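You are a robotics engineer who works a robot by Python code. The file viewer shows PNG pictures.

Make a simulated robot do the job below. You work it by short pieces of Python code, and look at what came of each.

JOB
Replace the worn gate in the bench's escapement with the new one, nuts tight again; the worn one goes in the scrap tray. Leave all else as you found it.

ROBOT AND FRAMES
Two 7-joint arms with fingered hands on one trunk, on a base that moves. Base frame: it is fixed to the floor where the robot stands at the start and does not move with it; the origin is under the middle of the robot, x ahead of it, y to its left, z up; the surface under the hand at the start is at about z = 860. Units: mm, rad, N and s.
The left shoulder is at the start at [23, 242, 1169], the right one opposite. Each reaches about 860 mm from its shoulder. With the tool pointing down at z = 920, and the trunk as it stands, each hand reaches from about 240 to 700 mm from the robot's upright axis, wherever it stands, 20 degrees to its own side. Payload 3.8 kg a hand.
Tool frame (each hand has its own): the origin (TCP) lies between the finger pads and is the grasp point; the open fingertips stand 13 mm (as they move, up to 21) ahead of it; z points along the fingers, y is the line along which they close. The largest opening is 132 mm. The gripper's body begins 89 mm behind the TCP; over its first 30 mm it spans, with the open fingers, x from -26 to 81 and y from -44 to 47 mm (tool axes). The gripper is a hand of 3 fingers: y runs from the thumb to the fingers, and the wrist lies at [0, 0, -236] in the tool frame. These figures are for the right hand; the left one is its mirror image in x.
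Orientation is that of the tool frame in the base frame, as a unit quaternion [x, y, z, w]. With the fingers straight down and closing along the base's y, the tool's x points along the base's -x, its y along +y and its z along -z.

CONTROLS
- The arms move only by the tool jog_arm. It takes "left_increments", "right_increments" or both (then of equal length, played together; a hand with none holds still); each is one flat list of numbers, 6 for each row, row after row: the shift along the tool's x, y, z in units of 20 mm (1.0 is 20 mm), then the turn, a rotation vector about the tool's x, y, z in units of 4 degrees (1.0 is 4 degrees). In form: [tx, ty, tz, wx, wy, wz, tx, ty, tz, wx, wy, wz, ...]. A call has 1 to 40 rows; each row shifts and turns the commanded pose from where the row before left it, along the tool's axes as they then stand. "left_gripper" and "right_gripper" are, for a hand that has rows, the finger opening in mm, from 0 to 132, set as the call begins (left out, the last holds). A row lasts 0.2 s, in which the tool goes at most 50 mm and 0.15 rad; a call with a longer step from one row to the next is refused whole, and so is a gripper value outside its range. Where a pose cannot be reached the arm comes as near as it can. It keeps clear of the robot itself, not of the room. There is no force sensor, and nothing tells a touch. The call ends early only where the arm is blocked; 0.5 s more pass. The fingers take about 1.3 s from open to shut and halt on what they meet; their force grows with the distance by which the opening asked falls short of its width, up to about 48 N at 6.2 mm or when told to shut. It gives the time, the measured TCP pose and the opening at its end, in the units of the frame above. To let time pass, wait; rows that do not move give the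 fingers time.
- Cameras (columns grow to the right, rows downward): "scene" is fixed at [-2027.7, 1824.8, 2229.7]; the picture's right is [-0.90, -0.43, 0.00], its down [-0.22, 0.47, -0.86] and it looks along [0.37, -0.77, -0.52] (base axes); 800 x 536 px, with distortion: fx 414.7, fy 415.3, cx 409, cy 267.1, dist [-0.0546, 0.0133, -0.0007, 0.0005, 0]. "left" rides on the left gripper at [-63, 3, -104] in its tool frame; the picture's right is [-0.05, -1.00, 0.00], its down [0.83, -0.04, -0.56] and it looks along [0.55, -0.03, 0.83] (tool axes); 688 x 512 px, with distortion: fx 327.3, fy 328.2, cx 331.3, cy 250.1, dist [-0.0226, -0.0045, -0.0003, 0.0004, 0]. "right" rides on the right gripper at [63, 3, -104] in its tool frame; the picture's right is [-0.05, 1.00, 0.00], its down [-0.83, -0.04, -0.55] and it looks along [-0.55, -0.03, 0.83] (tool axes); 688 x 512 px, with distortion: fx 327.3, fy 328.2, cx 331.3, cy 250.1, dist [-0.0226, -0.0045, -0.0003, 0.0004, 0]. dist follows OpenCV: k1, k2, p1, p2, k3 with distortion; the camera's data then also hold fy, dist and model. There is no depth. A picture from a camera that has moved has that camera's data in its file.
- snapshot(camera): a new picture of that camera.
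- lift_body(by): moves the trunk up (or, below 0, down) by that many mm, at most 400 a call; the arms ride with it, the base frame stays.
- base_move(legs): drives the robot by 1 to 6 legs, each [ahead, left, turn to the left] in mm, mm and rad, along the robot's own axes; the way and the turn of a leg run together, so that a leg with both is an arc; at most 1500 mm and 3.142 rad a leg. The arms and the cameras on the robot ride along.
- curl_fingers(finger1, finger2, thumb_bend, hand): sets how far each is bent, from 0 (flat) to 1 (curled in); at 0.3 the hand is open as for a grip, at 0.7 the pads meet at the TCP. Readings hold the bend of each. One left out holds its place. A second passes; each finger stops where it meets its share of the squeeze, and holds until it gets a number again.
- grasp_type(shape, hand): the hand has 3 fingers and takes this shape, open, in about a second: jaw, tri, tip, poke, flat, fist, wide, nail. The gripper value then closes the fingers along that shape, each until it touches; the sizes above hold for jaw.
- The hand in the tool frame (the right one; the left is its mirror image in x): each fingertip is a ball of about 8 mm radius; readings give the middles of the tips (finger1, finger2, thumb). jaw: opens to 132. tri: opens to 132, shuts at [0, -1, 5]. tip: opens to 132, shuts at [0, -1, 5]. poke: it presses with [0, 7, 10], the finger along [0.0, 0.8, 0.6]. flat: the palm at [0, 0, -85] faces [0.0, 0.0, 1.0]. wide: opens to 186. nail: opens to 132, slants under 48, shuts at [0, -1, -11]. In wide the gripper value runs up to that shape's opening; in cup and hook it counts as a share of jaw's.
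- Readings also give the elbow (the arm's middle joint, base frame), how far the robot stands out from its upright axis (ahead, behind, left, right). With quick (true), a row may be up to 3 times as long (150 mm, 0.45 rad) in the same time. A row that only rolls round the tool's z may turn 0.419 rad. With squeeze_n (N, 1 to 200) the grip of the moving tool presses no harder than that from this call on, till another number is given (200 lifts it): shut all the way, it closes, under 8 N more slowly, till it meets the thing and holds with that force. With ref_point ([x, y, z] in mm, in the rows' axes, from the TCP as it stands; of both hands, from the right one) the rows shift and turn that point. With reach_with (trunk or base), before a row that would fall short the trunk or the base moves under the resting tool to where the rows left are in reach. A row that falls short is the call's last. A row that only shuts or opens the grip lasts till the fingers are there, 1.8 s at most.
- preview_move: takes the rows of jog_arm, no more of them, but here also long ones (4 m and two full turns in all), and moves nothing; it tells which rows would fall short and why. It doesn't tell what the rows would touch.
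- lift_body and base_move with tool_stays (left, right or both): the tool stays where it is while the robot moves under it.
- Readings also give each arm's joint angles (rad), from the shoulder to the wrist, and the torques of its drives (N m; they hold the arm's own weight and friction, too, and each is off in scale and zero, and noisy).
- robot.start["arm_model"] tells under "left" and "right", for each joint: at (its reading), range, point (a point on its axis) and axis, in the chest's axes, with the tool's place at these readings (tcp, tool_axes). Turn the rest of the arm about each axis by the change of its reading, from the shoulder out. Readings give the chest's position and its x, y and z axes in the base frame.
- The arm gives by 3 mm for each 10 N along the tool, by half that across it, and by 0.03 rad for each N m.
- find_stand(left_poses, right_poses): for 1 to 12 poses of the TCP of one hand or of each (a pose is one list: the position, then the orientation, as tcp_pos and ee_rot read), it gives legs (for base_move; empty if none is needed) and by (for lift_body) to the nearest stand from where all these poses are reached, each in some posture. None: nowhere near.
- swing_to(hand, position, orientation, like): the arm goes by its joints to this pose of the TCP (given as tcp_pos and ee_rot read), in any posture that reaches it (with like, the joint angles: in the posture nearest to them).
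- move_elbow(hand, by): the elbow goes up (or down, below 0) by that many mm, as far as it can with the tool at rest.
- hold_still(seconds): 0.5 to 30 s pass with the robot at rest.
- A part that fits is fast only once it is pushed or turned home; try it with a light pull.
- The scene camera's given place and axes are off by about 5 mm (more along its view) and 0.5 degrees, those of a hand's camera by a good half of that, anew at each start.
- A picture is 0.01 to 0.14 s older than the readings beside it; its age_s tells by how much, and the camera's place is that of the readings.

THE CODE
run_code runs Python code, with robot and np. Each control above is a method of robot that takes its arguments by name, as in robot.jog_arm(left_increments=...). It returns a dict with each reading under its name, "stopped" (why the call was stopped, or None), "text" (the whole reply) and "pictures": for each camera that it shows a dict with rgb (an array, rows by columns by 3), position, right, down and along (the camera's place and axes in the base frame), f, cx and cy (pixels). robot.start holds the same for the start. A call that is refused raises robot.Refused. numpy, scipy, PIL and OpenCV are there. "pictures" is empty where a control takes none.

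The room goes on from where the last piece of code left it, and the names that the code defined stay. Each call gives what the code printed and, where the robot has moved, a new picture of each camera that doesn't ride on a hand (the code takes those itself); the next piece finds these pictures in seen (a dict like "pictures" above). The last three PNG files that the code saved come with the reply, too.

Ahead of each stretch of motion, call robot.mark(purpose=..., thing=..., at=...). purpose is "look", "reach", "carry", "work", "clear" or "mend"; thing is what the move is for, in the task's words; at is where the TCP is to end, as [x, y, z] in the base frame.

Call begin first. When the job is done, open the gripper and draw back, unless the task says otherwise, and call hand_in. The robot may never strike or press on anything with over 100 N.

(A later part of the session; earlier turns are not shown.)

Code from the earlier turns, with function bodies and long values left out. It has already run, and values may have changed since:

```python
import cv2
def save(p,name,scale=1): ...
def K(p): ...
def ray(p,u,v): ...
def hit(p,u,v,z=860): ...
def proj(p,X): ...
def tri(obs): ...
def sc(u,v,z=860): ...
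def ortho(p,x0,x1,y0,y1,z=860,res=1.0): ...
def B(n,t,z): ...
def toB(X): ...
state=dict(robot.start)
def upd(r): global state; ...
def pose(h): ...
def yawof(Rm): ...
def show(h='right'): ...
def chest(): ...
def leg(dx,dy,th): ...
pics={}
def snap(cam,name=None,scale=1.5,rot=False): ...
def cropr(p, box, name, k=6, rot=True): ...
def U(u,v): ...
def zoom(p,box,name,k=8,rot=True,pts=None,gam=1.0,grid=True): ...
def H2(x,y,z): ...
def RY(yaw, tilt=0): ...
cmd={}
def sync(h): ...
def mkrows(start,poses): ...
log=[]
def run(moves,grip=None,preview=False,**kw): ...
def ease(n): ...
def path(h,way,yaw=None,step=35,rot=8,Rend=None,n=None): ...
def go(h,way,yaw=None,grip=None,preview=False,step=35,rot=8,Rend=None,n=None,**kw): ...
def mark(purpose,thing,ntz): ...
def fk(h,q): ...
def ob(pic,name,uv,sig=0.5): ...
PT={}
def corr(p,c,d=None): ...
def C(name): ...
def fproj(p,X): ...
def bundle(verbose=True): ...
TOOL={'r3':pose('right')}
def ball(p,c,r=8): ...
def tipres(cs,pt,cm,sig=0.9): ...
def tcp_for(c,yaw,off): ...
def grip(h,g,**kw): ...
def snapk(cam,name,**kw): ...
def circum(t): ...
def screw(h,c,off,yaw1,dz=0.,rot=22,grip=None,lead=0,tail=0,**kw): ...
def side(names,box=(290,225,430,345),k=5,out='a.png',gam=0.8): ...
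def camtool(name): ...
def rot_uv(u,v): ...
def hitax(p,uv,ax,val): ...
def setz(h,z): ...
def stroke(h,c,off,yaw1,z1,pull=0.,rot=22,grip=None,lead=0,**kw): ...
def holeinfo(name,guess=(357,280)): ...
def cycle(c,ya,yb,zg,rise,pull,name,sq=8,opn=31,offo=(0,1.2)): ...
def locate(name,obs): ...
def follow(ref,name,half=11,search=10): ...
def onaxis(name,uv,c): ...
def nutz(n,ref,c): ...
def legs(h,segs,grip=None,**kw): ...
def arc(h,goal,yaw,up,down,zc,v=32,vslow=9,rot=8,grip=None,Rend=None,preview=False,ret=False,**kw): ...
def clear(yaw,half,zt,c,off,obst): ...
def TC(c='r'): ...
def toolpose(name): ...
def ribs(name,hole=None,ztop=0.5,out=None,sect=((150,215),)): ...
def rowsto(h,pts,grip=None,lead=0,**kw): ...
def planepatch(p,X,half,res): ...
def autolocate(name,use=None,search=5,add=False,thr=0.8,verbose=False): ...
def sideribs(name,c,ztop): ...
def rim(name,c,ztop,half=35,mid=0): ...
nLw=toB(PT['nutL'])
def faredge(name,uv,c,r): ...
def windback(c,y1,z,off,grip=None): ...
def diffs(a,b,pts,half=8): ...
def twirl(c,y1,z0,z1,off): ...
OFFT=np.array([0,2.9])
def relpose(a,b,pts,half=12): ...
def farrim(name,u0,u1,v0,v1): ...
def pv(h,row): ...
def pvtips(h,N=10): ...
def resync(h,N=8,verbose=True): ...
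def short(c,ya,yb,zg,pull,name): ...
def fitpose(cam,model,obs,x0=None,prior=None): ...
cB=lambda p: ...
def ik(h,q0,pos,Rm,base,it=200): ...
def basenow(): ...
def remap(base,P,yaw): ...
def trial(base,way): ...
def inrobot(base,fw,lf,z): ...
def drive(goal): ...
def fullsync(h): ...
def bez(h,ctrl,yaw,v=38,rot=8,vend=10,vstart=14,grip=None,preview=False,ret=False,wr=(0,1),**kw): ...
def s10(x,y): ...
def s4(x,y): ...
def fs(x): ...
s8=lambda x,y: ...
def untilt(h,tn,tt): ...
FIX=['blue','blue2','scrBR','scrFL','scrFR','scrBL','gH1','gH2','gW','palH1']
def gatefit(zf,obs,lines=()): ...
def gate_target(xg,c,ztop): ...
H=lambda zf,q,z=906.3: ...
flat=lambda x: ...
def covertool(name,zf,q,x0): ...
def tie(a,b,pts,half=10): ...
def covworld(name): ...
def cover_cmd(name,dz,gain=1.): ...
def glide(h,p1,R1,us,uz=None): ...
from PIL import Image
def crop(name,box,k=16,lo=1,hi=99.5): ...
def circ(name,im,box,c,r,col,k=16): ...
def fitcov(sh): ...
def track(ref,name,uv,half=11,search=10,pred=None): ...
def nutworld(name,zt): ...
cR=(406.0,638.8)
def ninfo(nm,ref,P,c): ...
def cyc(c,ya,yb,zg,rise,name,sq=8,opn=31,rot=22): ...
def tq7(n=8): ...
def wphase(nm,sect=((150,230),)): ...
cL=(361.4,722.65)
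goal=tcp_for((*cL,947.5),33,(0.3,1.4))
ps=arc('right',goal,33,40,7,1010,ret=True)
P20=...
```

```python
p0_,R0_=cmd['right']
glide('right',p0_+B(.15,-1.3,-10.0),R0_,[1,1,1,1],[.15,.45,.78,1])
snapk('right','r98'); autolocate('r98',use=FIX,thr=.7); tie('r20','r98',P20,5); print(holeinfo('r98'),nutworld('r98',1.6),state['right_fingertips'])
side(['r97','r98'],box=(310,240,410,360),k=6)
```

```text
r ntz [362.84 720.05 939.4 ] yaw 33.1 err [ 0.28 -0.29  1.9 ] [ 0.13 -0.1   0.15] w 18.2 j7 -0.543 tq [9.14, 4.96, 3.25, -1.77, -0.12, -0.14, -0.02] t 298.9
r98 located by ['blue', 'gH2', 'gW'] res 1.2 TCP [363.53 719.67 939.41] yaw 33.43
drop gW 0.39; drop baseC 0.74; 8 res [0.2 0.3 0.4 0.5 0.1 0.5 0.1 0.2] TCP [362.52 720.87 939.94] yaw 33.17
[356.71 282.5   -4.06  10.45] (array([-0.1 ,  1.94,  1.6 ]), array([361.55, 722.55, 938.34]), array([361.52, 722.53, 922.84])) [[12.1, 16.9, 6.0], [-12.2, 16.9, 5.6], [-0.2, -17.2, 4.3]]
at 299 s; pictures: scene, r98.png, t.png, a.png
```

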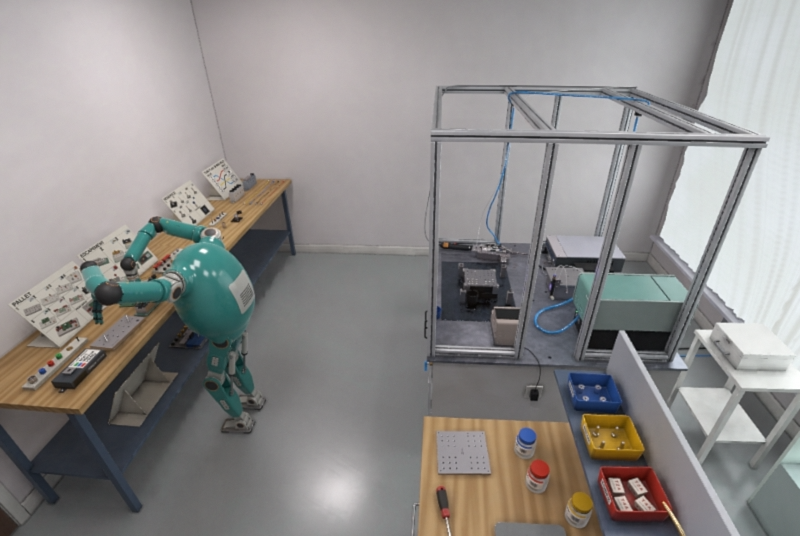

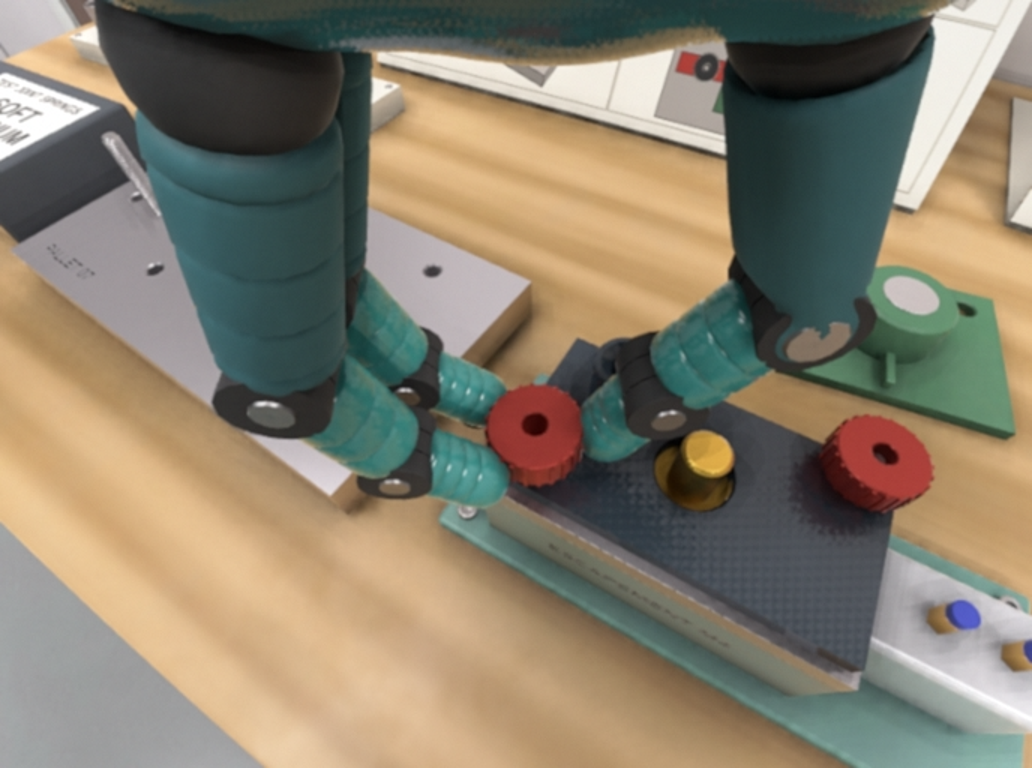

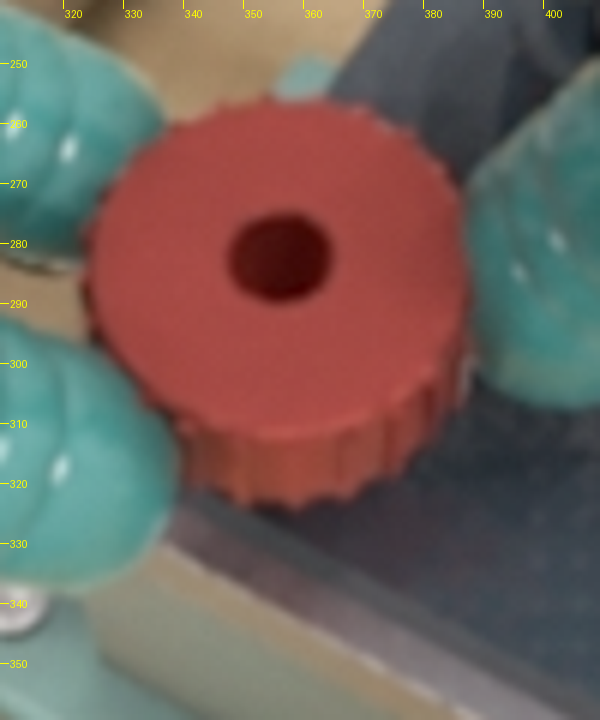

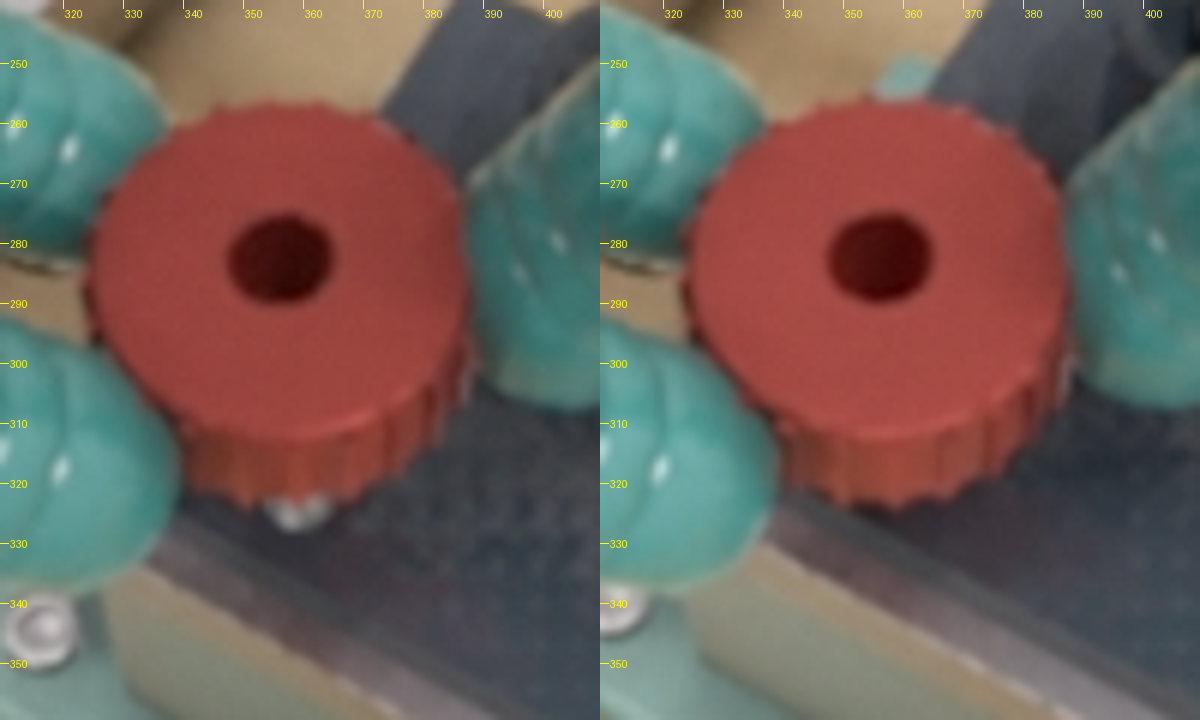

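```python
p0_,R0_=cmd['right']
cc=toB(p0_+R0_.apply([0,1.9,0]))[:2]+[-.25,.45]; print(cc,toB(p0_))
mark('work','thumb nut',tcp_for((*cL,932.5),-41,(0,1.9)))
z0=p0_[2]
pts=[(tcp_for((*cc,z0-dz),33,(0,1.9)),33) for dz in(2.5,5,6.2)]+[(tcp_for((*cc,z0-6.2-.6*u),33-74*u,(0,1.9)),33-74*u) for u in ease(7)]
rowsto('right',pts,quick=True)
snapk('right','r99'); autolocate('r99',use=FIX,thr=.7); hi=holeinfo('r99'); print(hi,onaxis('r99',rot_uv(*hi[:2]),nLw),state['right_fingertips'],wphase('r99'))
for nm in('r17','r18'): hi=holeinfo(nm); print(nm,hi,onaxis(nm,rot_uv(*hi[:2]),nLw))
side(['r17','r99'],box=(310,240,410,360),k=6)
```

```text
[361.28 722.38] [362.56 720.34 937.5 ]
r ntz [360.07 720.36 931.  ] yaw -41.1 err [ 0.04 -0.59  0.3 ] [ 0.31  0.08 -0.14] w 18.3 j7 0.738 tq [9.51, 5.05, 2.95, -1.64, -0.21, 0.02, 0.08] t 301.3
r99 located by ['blue', 'scrFL', 'gH1', 'gW', 'palH1'] res 1.2 TCP [360.82 721.16 932.9 ] yaw -40.53
[357.01 282.6   -1.66  16.48] [361.43 723.1  932.8 ] [[12.1, 16.9, 6.0], [-12.3, 15.9, 4.6], [-0.2, -17.2, 4.3]] (np.float64(13.0), np.float64(5.9), np.float64(2.4))
r17 [363.51 284.41  -0.47  74.01] [361.17 722.82 929.01]
r18 [360.45 281.96  -0.27  69.58] [361.51 723.15 927.8 ]
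at 301 s; pictures: scene, r99.png, t.png, a.png
```

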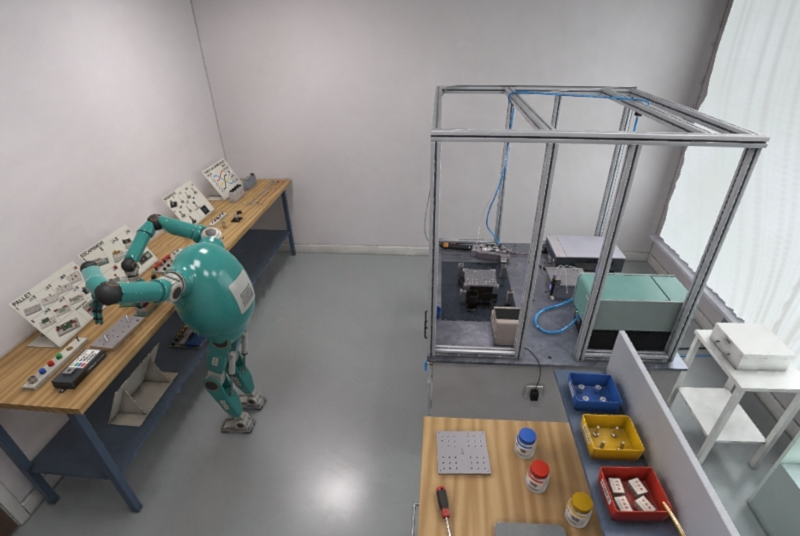

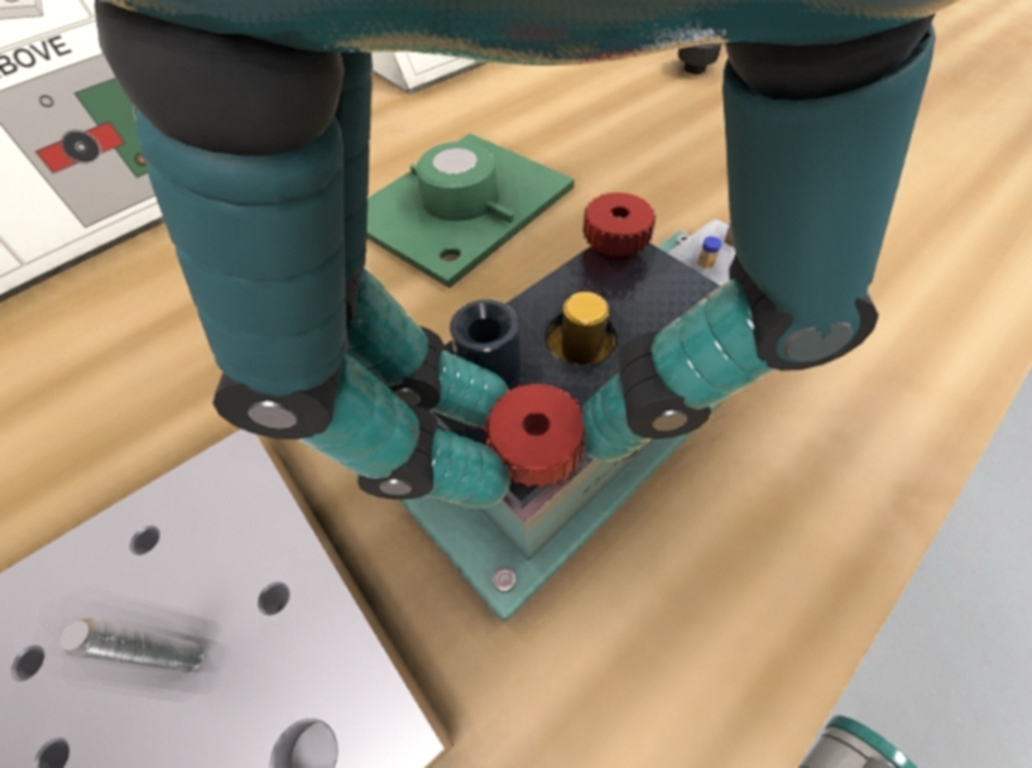

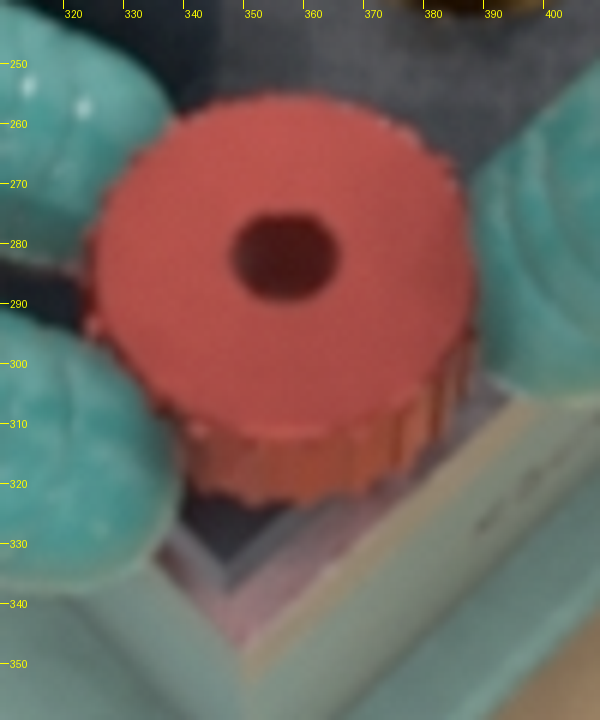

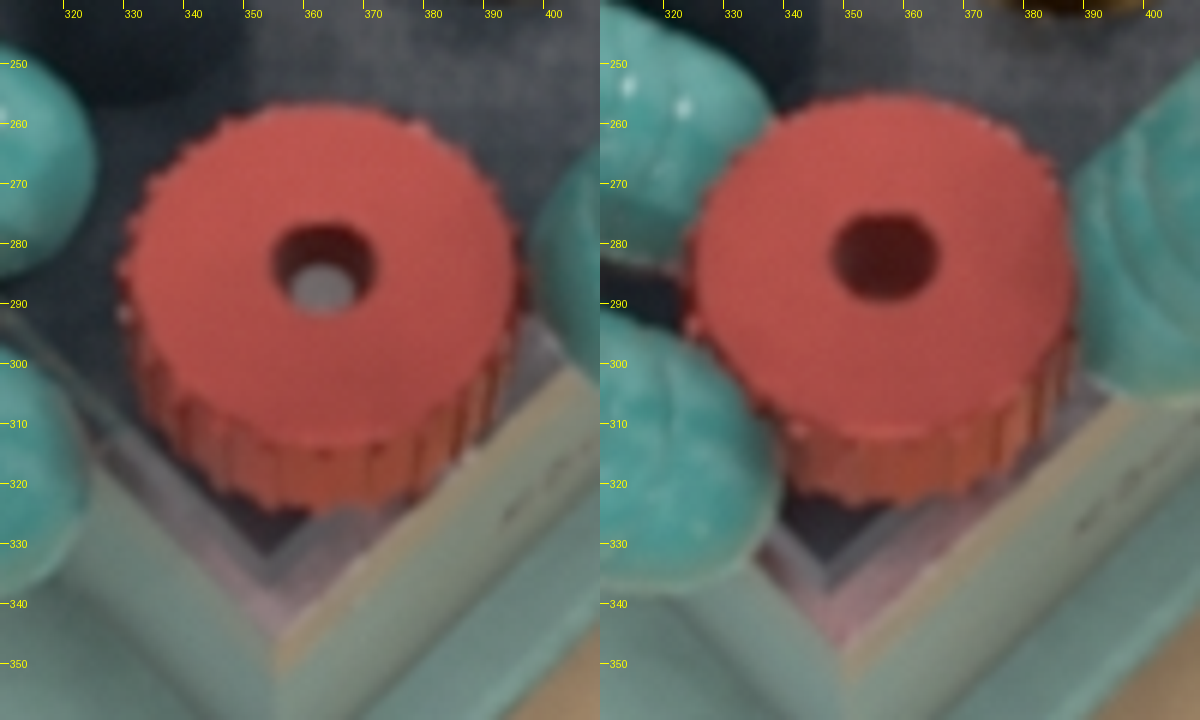

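```python
for l in log:
    if 68<l['t']<135: print(l['t'],'cmd',np.round(toB(l['cmd'][0]),1),round(yawof(l['cmd'][1])),'meas',np.round(toB(l['meas'][0]),1),l['w'],l['tq'][0],l['tq'][6])
print(OFFT,nLw)
for nm in['r21','r23','r26','r28','r30','r32','r34']:
    try:
        uv=np.array([687,511])-fproj(C(nm),B(*nLw[:2],930.5)[None])[0]; hi=holeinfo(nm,(int(uv[0]),int(uv[1]))); print(nm,hi,onaxis(nm,rot_uv(*hi[:2]),nLw))
    except Exception as e: print(nm,e)
Image.fromarray(pics['r26']['rgb'][::-1,::-1]).resize((1032,768),Image.BICUBIC).save('a.png')
Image.fromarray(pics['r29']['rgb'][::-1,::-1]).resize((1032,768),Image.BICUBIC).save('b.png')
```

```text
69.4 cmd [360.2 722.3 929. ] -41 meas [361.2 722.1 928.4] 27.7 10.0 0.06
70.7 cmd [360.2 722.3 929. ] -41 meas [360.8 722.1 928.6] 17.2 10.96 0.0
71.8 cmd [358.9 721.4 928.8] -35 meas [360.6 722.  928.4] 17.1 10.33 -0.02
73.4 cmd [361.2 722.  929.1] 36 meas [360.5 722.  930.2] 16.2 10.28 -0.09
75.3 cmd [362.5 720.2 947. ] 36 meas [361.8 720.7 946.4] 26.9 10.28 0.01
77.4 cmd [362.5 720.2 939. ] 36 meas [361.  722.9 942.1] 0.0 8.66 -0.01
79.5 cmd [360.5 723.4 939.6] 165 meas [361.8 725.3 943.9] 0.0 8.71 -0.07
84.2 cmd [359.7 725.6 949. ] -165 meas [360.6 725.4 950.1] 2.5 9.84 -0.04
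85.1 cmd [359.7 725.7 940.3] -165 meas [360.3 724.1 943.6] 2.9 8.64 0.02
89.0 cmd [361.3 725.7 941.2] 165 meas [361.6 725.7 945.4] 2.7 9.2 -0.05
93.1 cmd [359.7 725.6 950. ] -165 meas [360.9 726.8 951.3] 2.8 9.91 -0.06
97.2 cmd [361.5 725.6 942.8] 158 meas [361.1 725.7 947.2] 2.8 9.47 -0.07
101.3 cmd [359.6 725.7 951. ] -165 meas [359.4 725.9 953. ] 2.8 9.8 -0.01
105.5 cmd [361.5 725.6 943.7] 158 meas [362.1 725.4 945.3] 3.8 9.94 0.06
109.6 cmd [359.6 725.7 950. ] -165 meas [360.9 725.6 953.4] 3.1 10.2 -0.05
113.9 cmd [361.5 725.6 939.2] 158 meas [361.2 725.7 946.7] 3.6 6.86 -0.13
118.0 cmd [360.3 725.6 953. ] -165 meas [359.4 724.9 953.1] 1.8 10.13 -0.06
122.3 cmd [362.2 725.5 942.2] 158 meas [360.5 726.6 946.9] 3.0 8.05 -0.11
126.5 cmd [360.3 725.6 954. ] -165 meas [360.4 724.  953.4] 1.9 10.04 -0.07
130.8 cmd [362.  725.6 943.3] 162 meas [359.  724.8 948.5] 2.3 7.61 -0.09
133.1 cmd [362.2 723.2 933. ] 108 meas [360.7 723.9 931.7] 28.1 10.08 0.02
134.2 cmd [362.2 723.2 933. ] 108 meas [360.5 723.8 931.7] 16.3 10.08 -0.05
[0.  2.9] [361.11 722.75 928.5 ]
r21 [363.2  296.27   5.91 130.91] [361.06 722.83 931.04]
r23 [346.19 309.28 -15.1   37.95] [362.17 719.17 926.17]
r26 [345.62 309.03  -4.59  33.81] [362.13 719.27 926.31]
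r28 [344.27 310.61  -8.54  39.69] [362.22 719.13 926.54]
r30 [345.51 308.61  -8.93  33.  ] [362.24 719.1  926.03]
r32 [345.17 311.16  -5.98  42.52] [362.22 719.14 927.69]
r34 [347.64 311.28 -11.22  30.93] [362.32 718.53 926.75]
at 301 s; pictures: a.png, b.png
```

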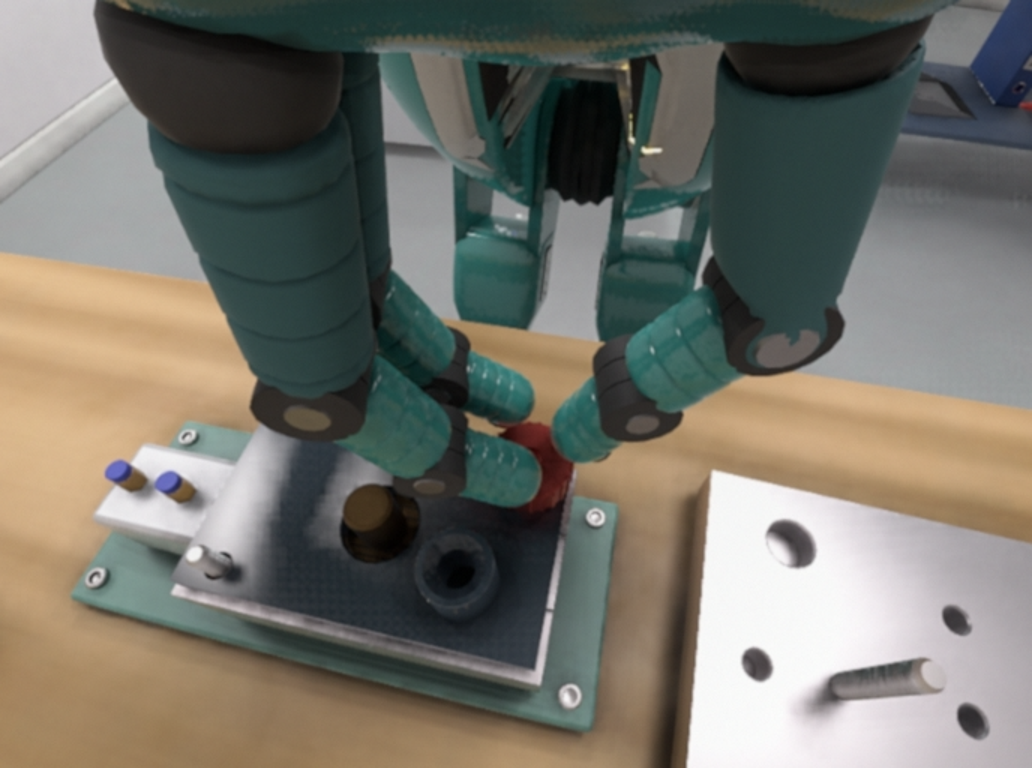

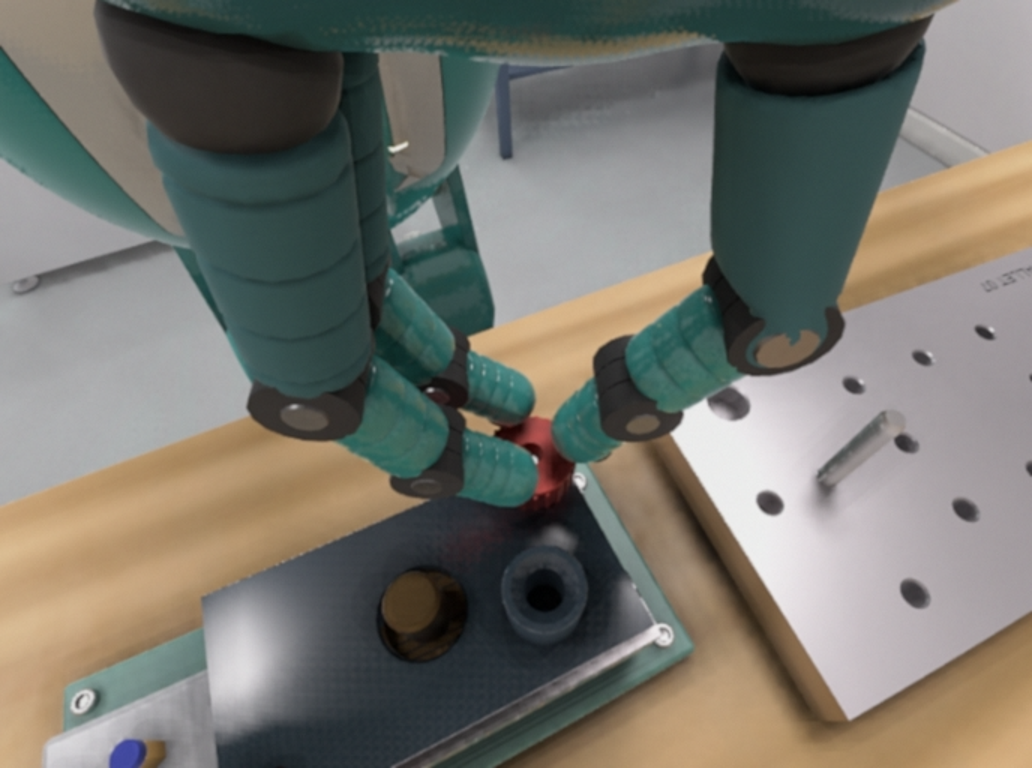

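```python
cT=(361.0,722.8)
p0_,R0_=cmd['right']
run({'right':[(p0_,R0_)]*3+[(p0_+[0,0,dz],R0_) for dz in(5,14,22)]},{'right':28})
print(state['right_fingertips'])
resync('right')
windback(cT,165,955.,OFFT,grip=3)
snapk('right','r100')
twirl(cT,-162,942.8,941.9,OFFT)
snapk('right','r101')
side(['r100','r101','r26'],box=(310,255,410,355),k=4)
```

```text
r ntz [360.35 721.64 952.2 ] yaw -40.9 err [ 0.31  0.69 -0.5 ] [0.31 0.08 0.1 ] w 28.1 j7 0.724 tq [9.84, 6.08, 3.66, -1.8, 0.02, -0.05, -0.05] t 303.5
[[11.7, 22.7, 5.1], [-11.8, 21.4, 5.0], [-0.1, -23.1, 4.5]]
resync right [ 0.19 -0.11  0.83]
r ntz [361.21 725.06 954.2 ] yaw 165.2 err [-0.54 -0.54 -0.8 ] [0.04 0.11 0.21] w 2.4 j7 -2.824 tq [9.7, 5.57, 4.18, -1.2, 0.04, -0.08, -0.02] t 306.3
r ntz [360.7  725.68 946.7 ] yaw -161.8 err [0.59 0.12 4.8 ] [-0.13 -0.46  0.15] w 3.8 j7 2.78 tq [5.67, 1.52, 1.34, 0.11, 0.34, 0.66, 0.09] t 310.7
at 311 s; pictures: scene, r101.png, t.png, a.png
```

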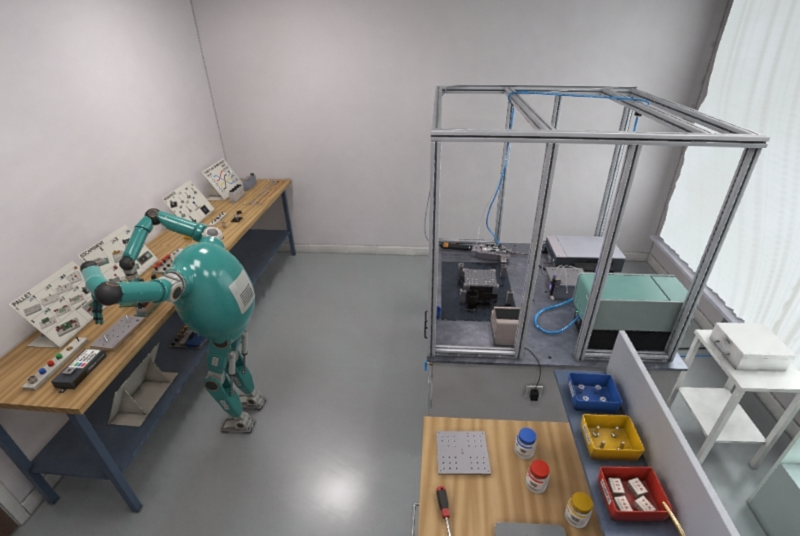

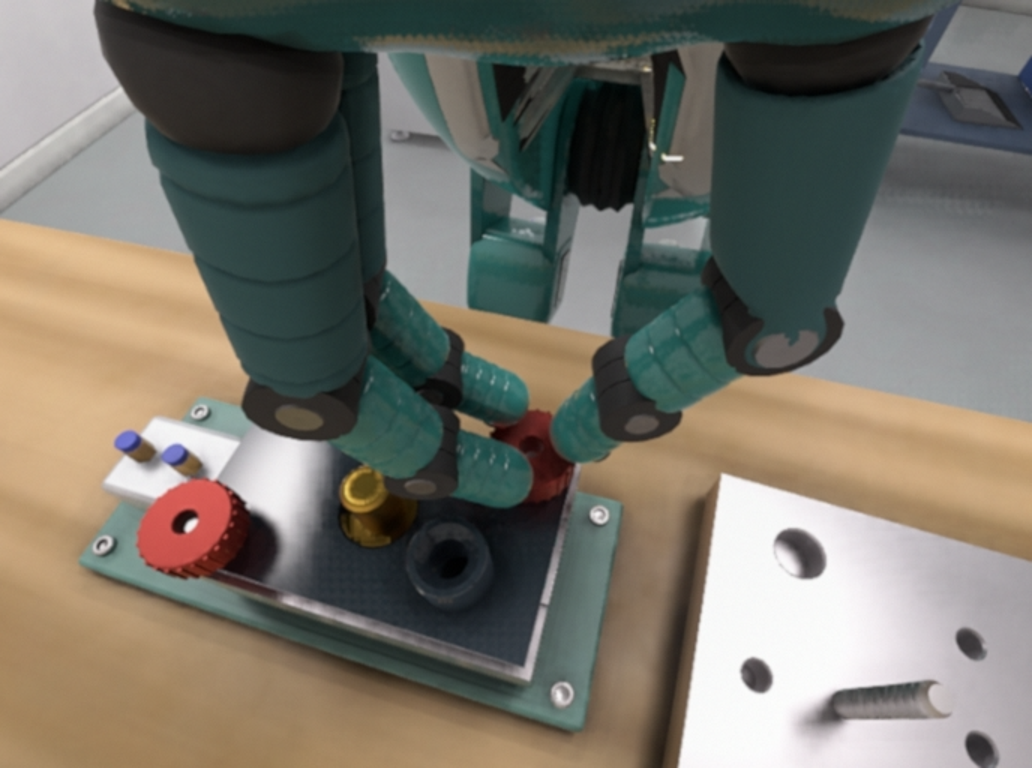

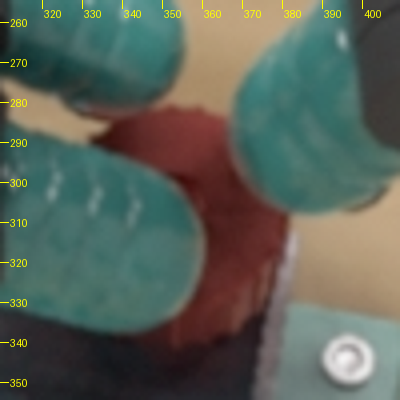

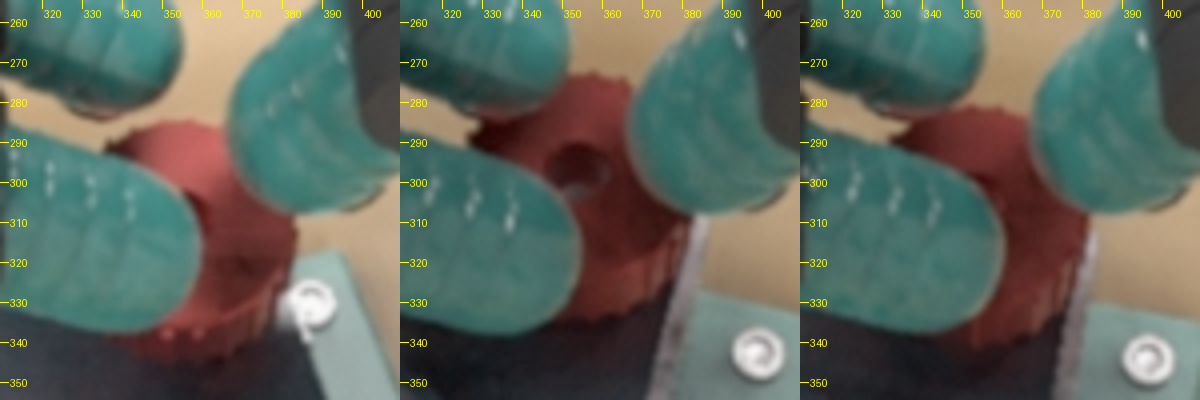

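```python
autolocate('r101',use=FIX,thr=.7)
P101={'scrBR':(103,545,869.5),'scrFR':(200,412,869.5),'scrFL':(598,514,869.5),'scrBL':(562,693,869.5),'blue':(128,440,907.4),'palH':(799,552,880.6),'pal2':(756,675,880.6),'pal3':(969,643,880.6),'palC':(721,476,880.6)}
b=(335,278,373,316); i=crop('r101',b,k=16,hi=90); i.save('a.png')
for uv in[(353.8,297)]: print(onaxis('r101',rot_uv(*uv),cL))
```

```text
r101 located by ['blue', 'scrFL', 'scrFR', 'scrBL', 'palH1'] res 1.1 TCP [361.69 725.61 947.66] yaw -161.52
[361.54 722.21 931.91]
at 311 s; pictures: a.png
```

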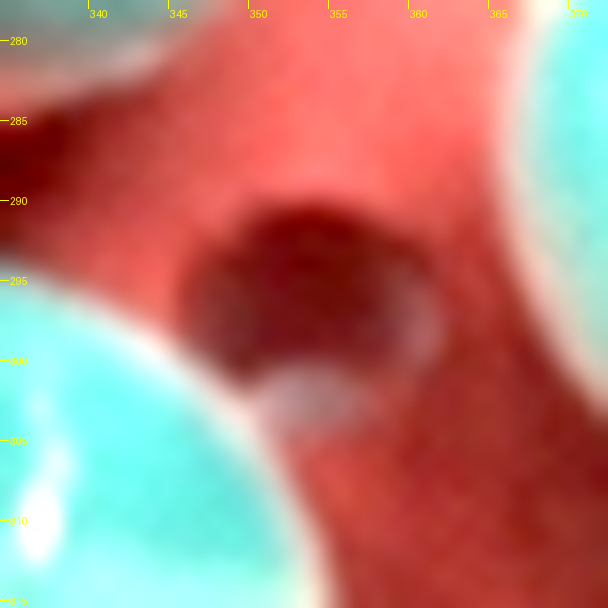

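```python
def studpx(nm,c,ztop,d,rs=2.1):
    p=C(nm); th=np.linspace(0,2*np.pi,90); P=np.array([B(c[0]+rs*np.cos(a),c[1]+rs*np.sin(a),ztop-d) for a in th]); v=511-fproj(p,P)[:,1]
    return v.min()-(511-fproj(p,B(*c[:2],ztop)[None])[0,1])
for nm,c,z in(('r4',cR,928.6),('r88',cR,928.3),('r18',cL,928.5),('r78',cR,931.7),('r80',cR,929.8),('r101',cL,931.8)):
    print(nm,holeinfo(nm)[2] if nm!='r101' else 3.1,[round(studpx(nm,c,z,d),2) for d in(3,4,5,6,7,8)])
```

```text
r4 -0.1 [np.float64(-0.72), np.float64(0.58), np.float64(1.87), np.float64(3.14), np.float64(4.4), np.float64(5.64)]
r88 -0.3 [np.float64(-0.79), np.float64(0.51), np.float64(1.79), np.float64(3.05), np.float64(4.3), np.float64(5.53)]
r18 -0.27 [np.float64(-0.76), np.float64(0.53), np.float64(1.81), np.float64(3.07), np.float64(4.31), np.float64(5.54)]
r78 3.93 [np.float64(-0.8), np.float64(0.49), np.float64(1.77), np.float64(3.03), np.float64(4.27), np.float64(5.49)]
r80 1.4 [np.float64(-0.86), np.float64(0.42), np.float64(1.69), np.float64(2.94), np.float64(4.17), np.float64(5.38)]
r101 3.1 [np.float64(-1.18), np.float64(-0.11), np.float64(0.94), np.float64(1.98), np.float64(3.0), np.float64(4.02)]
at 311 s; pictures: none, as the robot has not moved
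```

```python
def holeedges(nm,guess,plot=None):
    im=pics[nm]['rgb'][::-1,::-1].astype(float); u=guess[0]
    vs=np.arange(guess[1]-12,guess[1]+12,.1); X,Y=np.meshgrid(np.arange(u-1.5,u+1.6,.5),vs); s=cv2.remap(im.astype(np.float32),X.astype(np.float32),Y.astype(np.float32),cv2.INTER_CUBIC).mean(1)
    R_,G_=s[:,0],s[:,1]; i0=np.argmin(np.gradient(R_)[:100]); gG=np.gradient(G_); i1=100+np.argmax(gG[100:200])
    return round(vs[i0],2),round(vs[i1],2),round(vs[i1]-vs[i0],2)
windback(cT,165,954.,OFFT)
resync('right')
twirl(cT,-162,942.6,941.7,OFFT)
snapk('right','r102'); autolocate('r102',use=FIX,thr=.7); tie('r101','r102',P101,5)
b=(335,278,373,316); Image.fromarray(np.hstack([np.array(crop(n,b,k=16,hi=90)) for n in('r101','r102')])).save('a.png')
print(holeedges('r101',(353.8,297)),holeedges('r102',(353.8,297)))
```

```text
r ntz [361.24 725.69 953.2 ] yaw 165.0 err [-0.51  0.09 -0.8 ] [-0.11  0.04 -0.02] w 2.8 j7 -2.82 tq [9.87, 5.53, 4.03, -0.55, -0.09, 0.03, 0.05] t 314.7
resync right [0.48 0.17 0.17]
r ntz [362.93 723.66 945.1 ] yaw -161.9 err [ 2.82 -1.9   3.4 ] [-0.12 -0.34  0.15] w 3.6 j7 2.815 tq [5.72, 0.8, 2.56, -0.03, 0.67, 1.12, 0.08] t 319.0
r102 located by ['blue', 'scrFL', 'scrFR', 'scrBL', 'palH1'] res 1.1 TCP [363.1  723.6  946.14] yaw -161.41
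9 res [0.1 0.  0.  0.1 0.1 0.4 0.1 0.1 0.2] TCP [362.94 723.52 946.18] yaw -161.43
(np.float64(290.0), np.float64(300.2), np.float64(10.2)) (np.float64(290.0), np.float64(300.0), np.float64(10.0))
at 319 s; pictures: scene, r102.png, a.png
```

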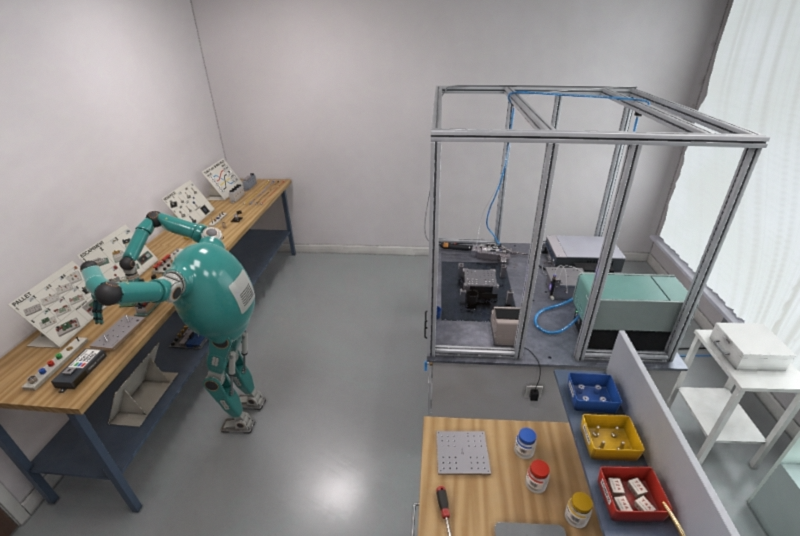

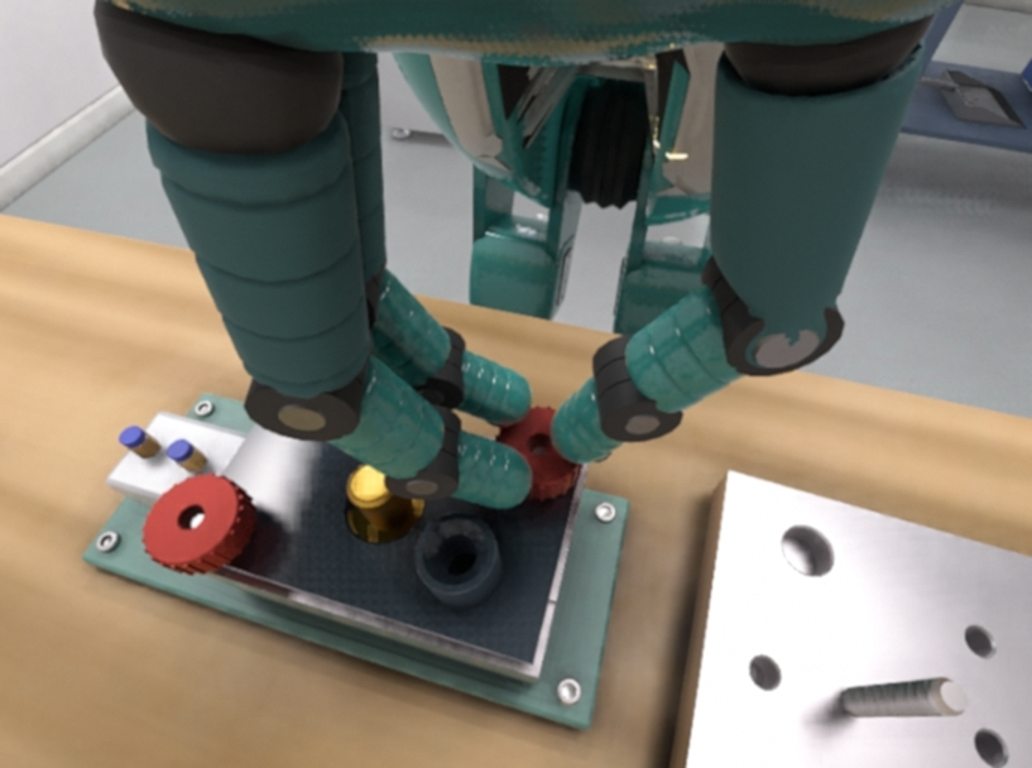

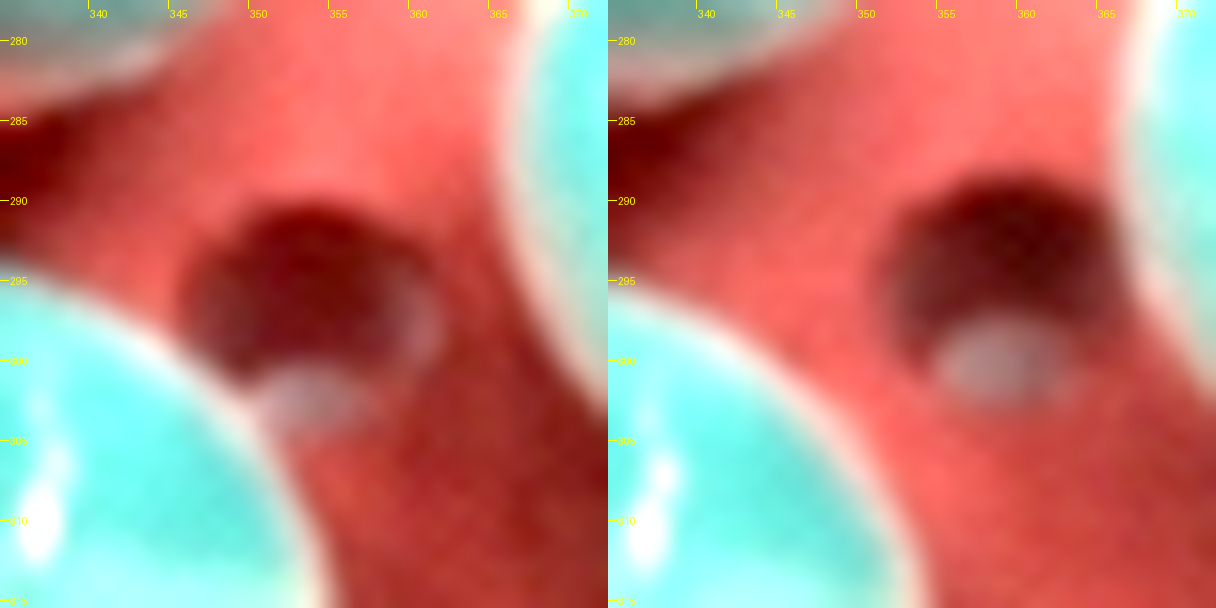

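```python
def tw(name,z0,zlift,y1=-162,y0=165):
    windback(cT,y0,zlift,OFFT); resync('right')
    twirl(cT,y1,z0,z0-.9*(y0-y1)/327,OFFT)
    snapk('right',name); autolocate(name,use=FIX,thr=.7)
    if y1<-150: tie('r101',name,P101,5)
    uv=np.array([687,511])-fproj(C(name),B(361.54,722.21,z0-12)[None])[0]; e=holeedges(name,uv); print(name,uv,e,onaxis(name,rot_uv(uv[0],e[0]+7.1),cL))
e=holeedges('r102',(359.3,295.5)); print(e,onaxis('r102',rot_uv(359.3,e[0]+7.1),cL))
tw('r103',942.2,953)
Image.fromarray(np.hstack([np.array(crop(n,b,k=16,hi=90)) for n in('r102','r103')])).save('a.png')
```

```text
(np.float64(288.2), np.float64(297.2), np.float64(9.0)) [361.53 722.18 930.65]
r ntz [363.01 725.02 952.4 ] yaw 165.6 err [ 1.26 -0.59 -0.6 ] [ 0.11 -0.04  0.55] w 2.0 j7 -2.827 tq [9.73, 4.44, 4.2, -0.97, -0.04, -0.04, 0.04] t 323.0
resync right [-0.59 -0.26 -1.34]
r ntz [360.59 724.54 946.1 ] yaw -161.9 err [ 0.49 -1.01  4.8 ] [-0.01 -0.34  0.15] w 2.4 j7 2.841 tq [6.53, 3.16, 1.17, 0.11, 0.21, 0.35, 0.06] t 327.4
r103 located by ['blue', 'scrFL', 'scrFR', 'scrBL', 'palH1'] res 0.9 TCP [361.3  725.31 945.77] yaw -161.46
9 res [0.1 0.1 0.2 0.2 0.1 0.9 0.2 0.1 0.1] TCP [361.43 725.01 946.12] yaw -161.47
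r103 [354.97 298.16] (np.float64(291.86), np.float64(299.86), np.float64(8.0)) [361.53 722.2  929.45]
at 327 s; pictures: scene, r103.png, a.png
```

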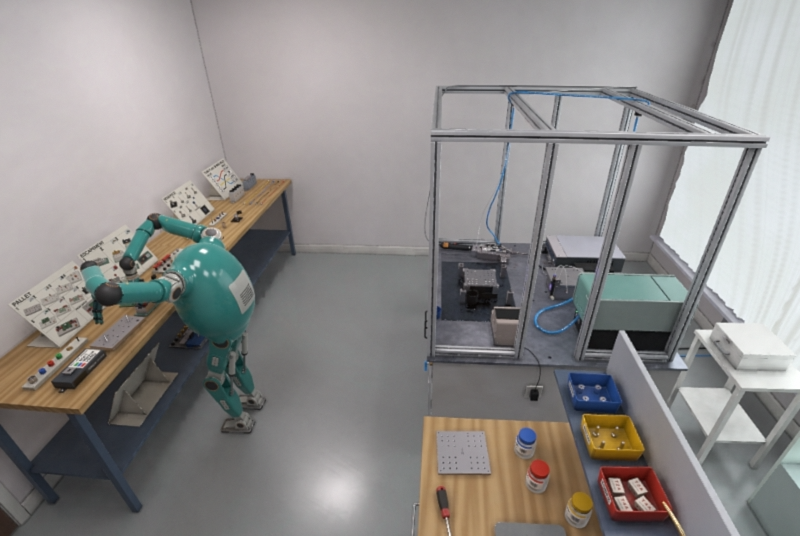

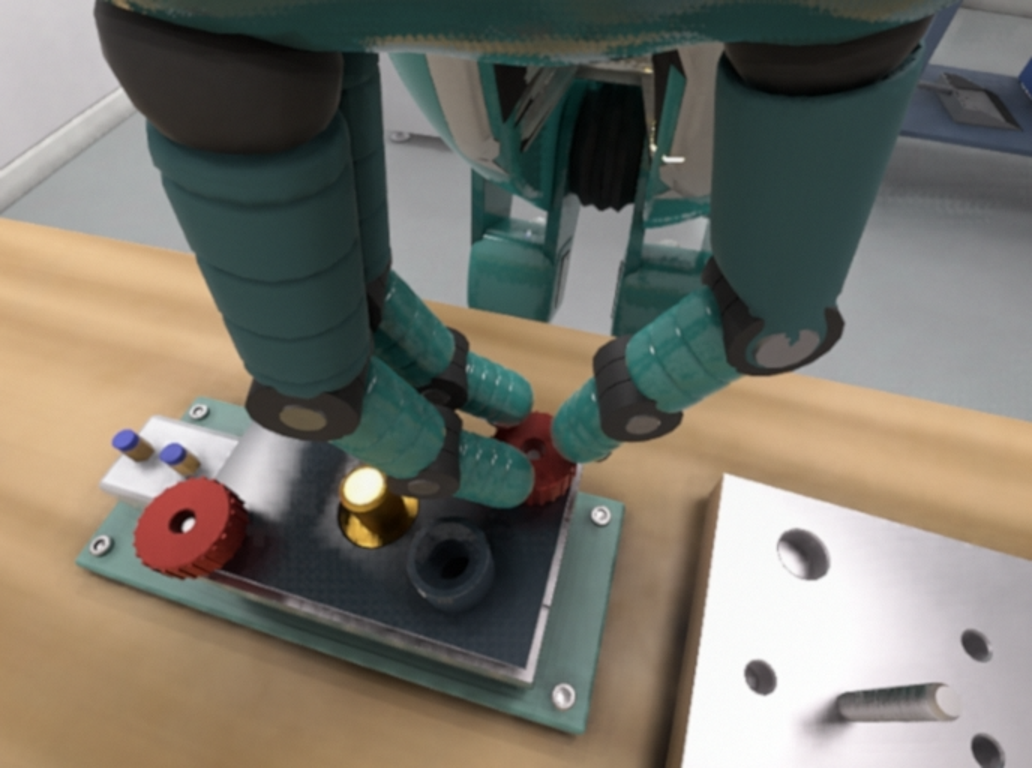

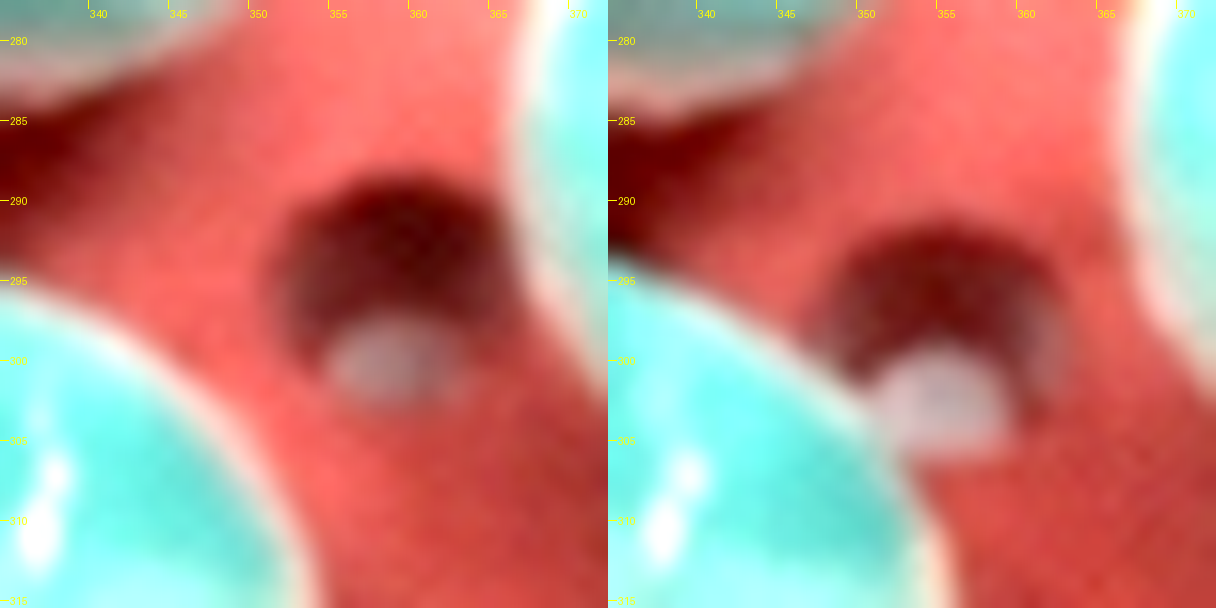

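```python
tw('r104',941.0,952,y1=-159,y0=166)
Image.fromarray(np.hstack([np.array(crop(n,b,k=16,hi=90)) for n in('r103','r104')])).save('a.png')
```

```text
r ntz [361.59 725.77 951.5 ] yaw 166.4 err [-0.11  0.16 -0.5 ] [0.   0.   0.36] w 2.8 j7 -2.836 tq [9.77, 4.73, 3.95, -0.97, -0.08, 0.06, 0.06] t 331.5
resync right [ 0.08 -0.16 -0.17]
r ntz [361.15 724.33 945.6 ] yaw -158.8 err [ 1.19 -1.18  5.49] [-0.11 -0.34  0.19] w 2.8 j7 2.813 tq [7.41, 2.66, 1.86, -0.37, 0.01, 0.44, 0.08] t 335.8
r104 located by ['blue', 'scrFL', 'scrFR', 'scrBL', 'palH1'] res 1.2 TCP [361.17 724.74 945.3 ] yaw -158.57
9 res [0.1 0.2 0.2 0.2 0.2 0.5 0.  0.1 0.1] TCP [361.13 724.58 945.45] yaw -158.56
r104 [355.88 299.27] (np.float64(292.07), np.float64(299.07), np.float64(7.0)) [361.55 722.22 929.12]
at 336 s; pictures: scene, r104.png, a.png
```

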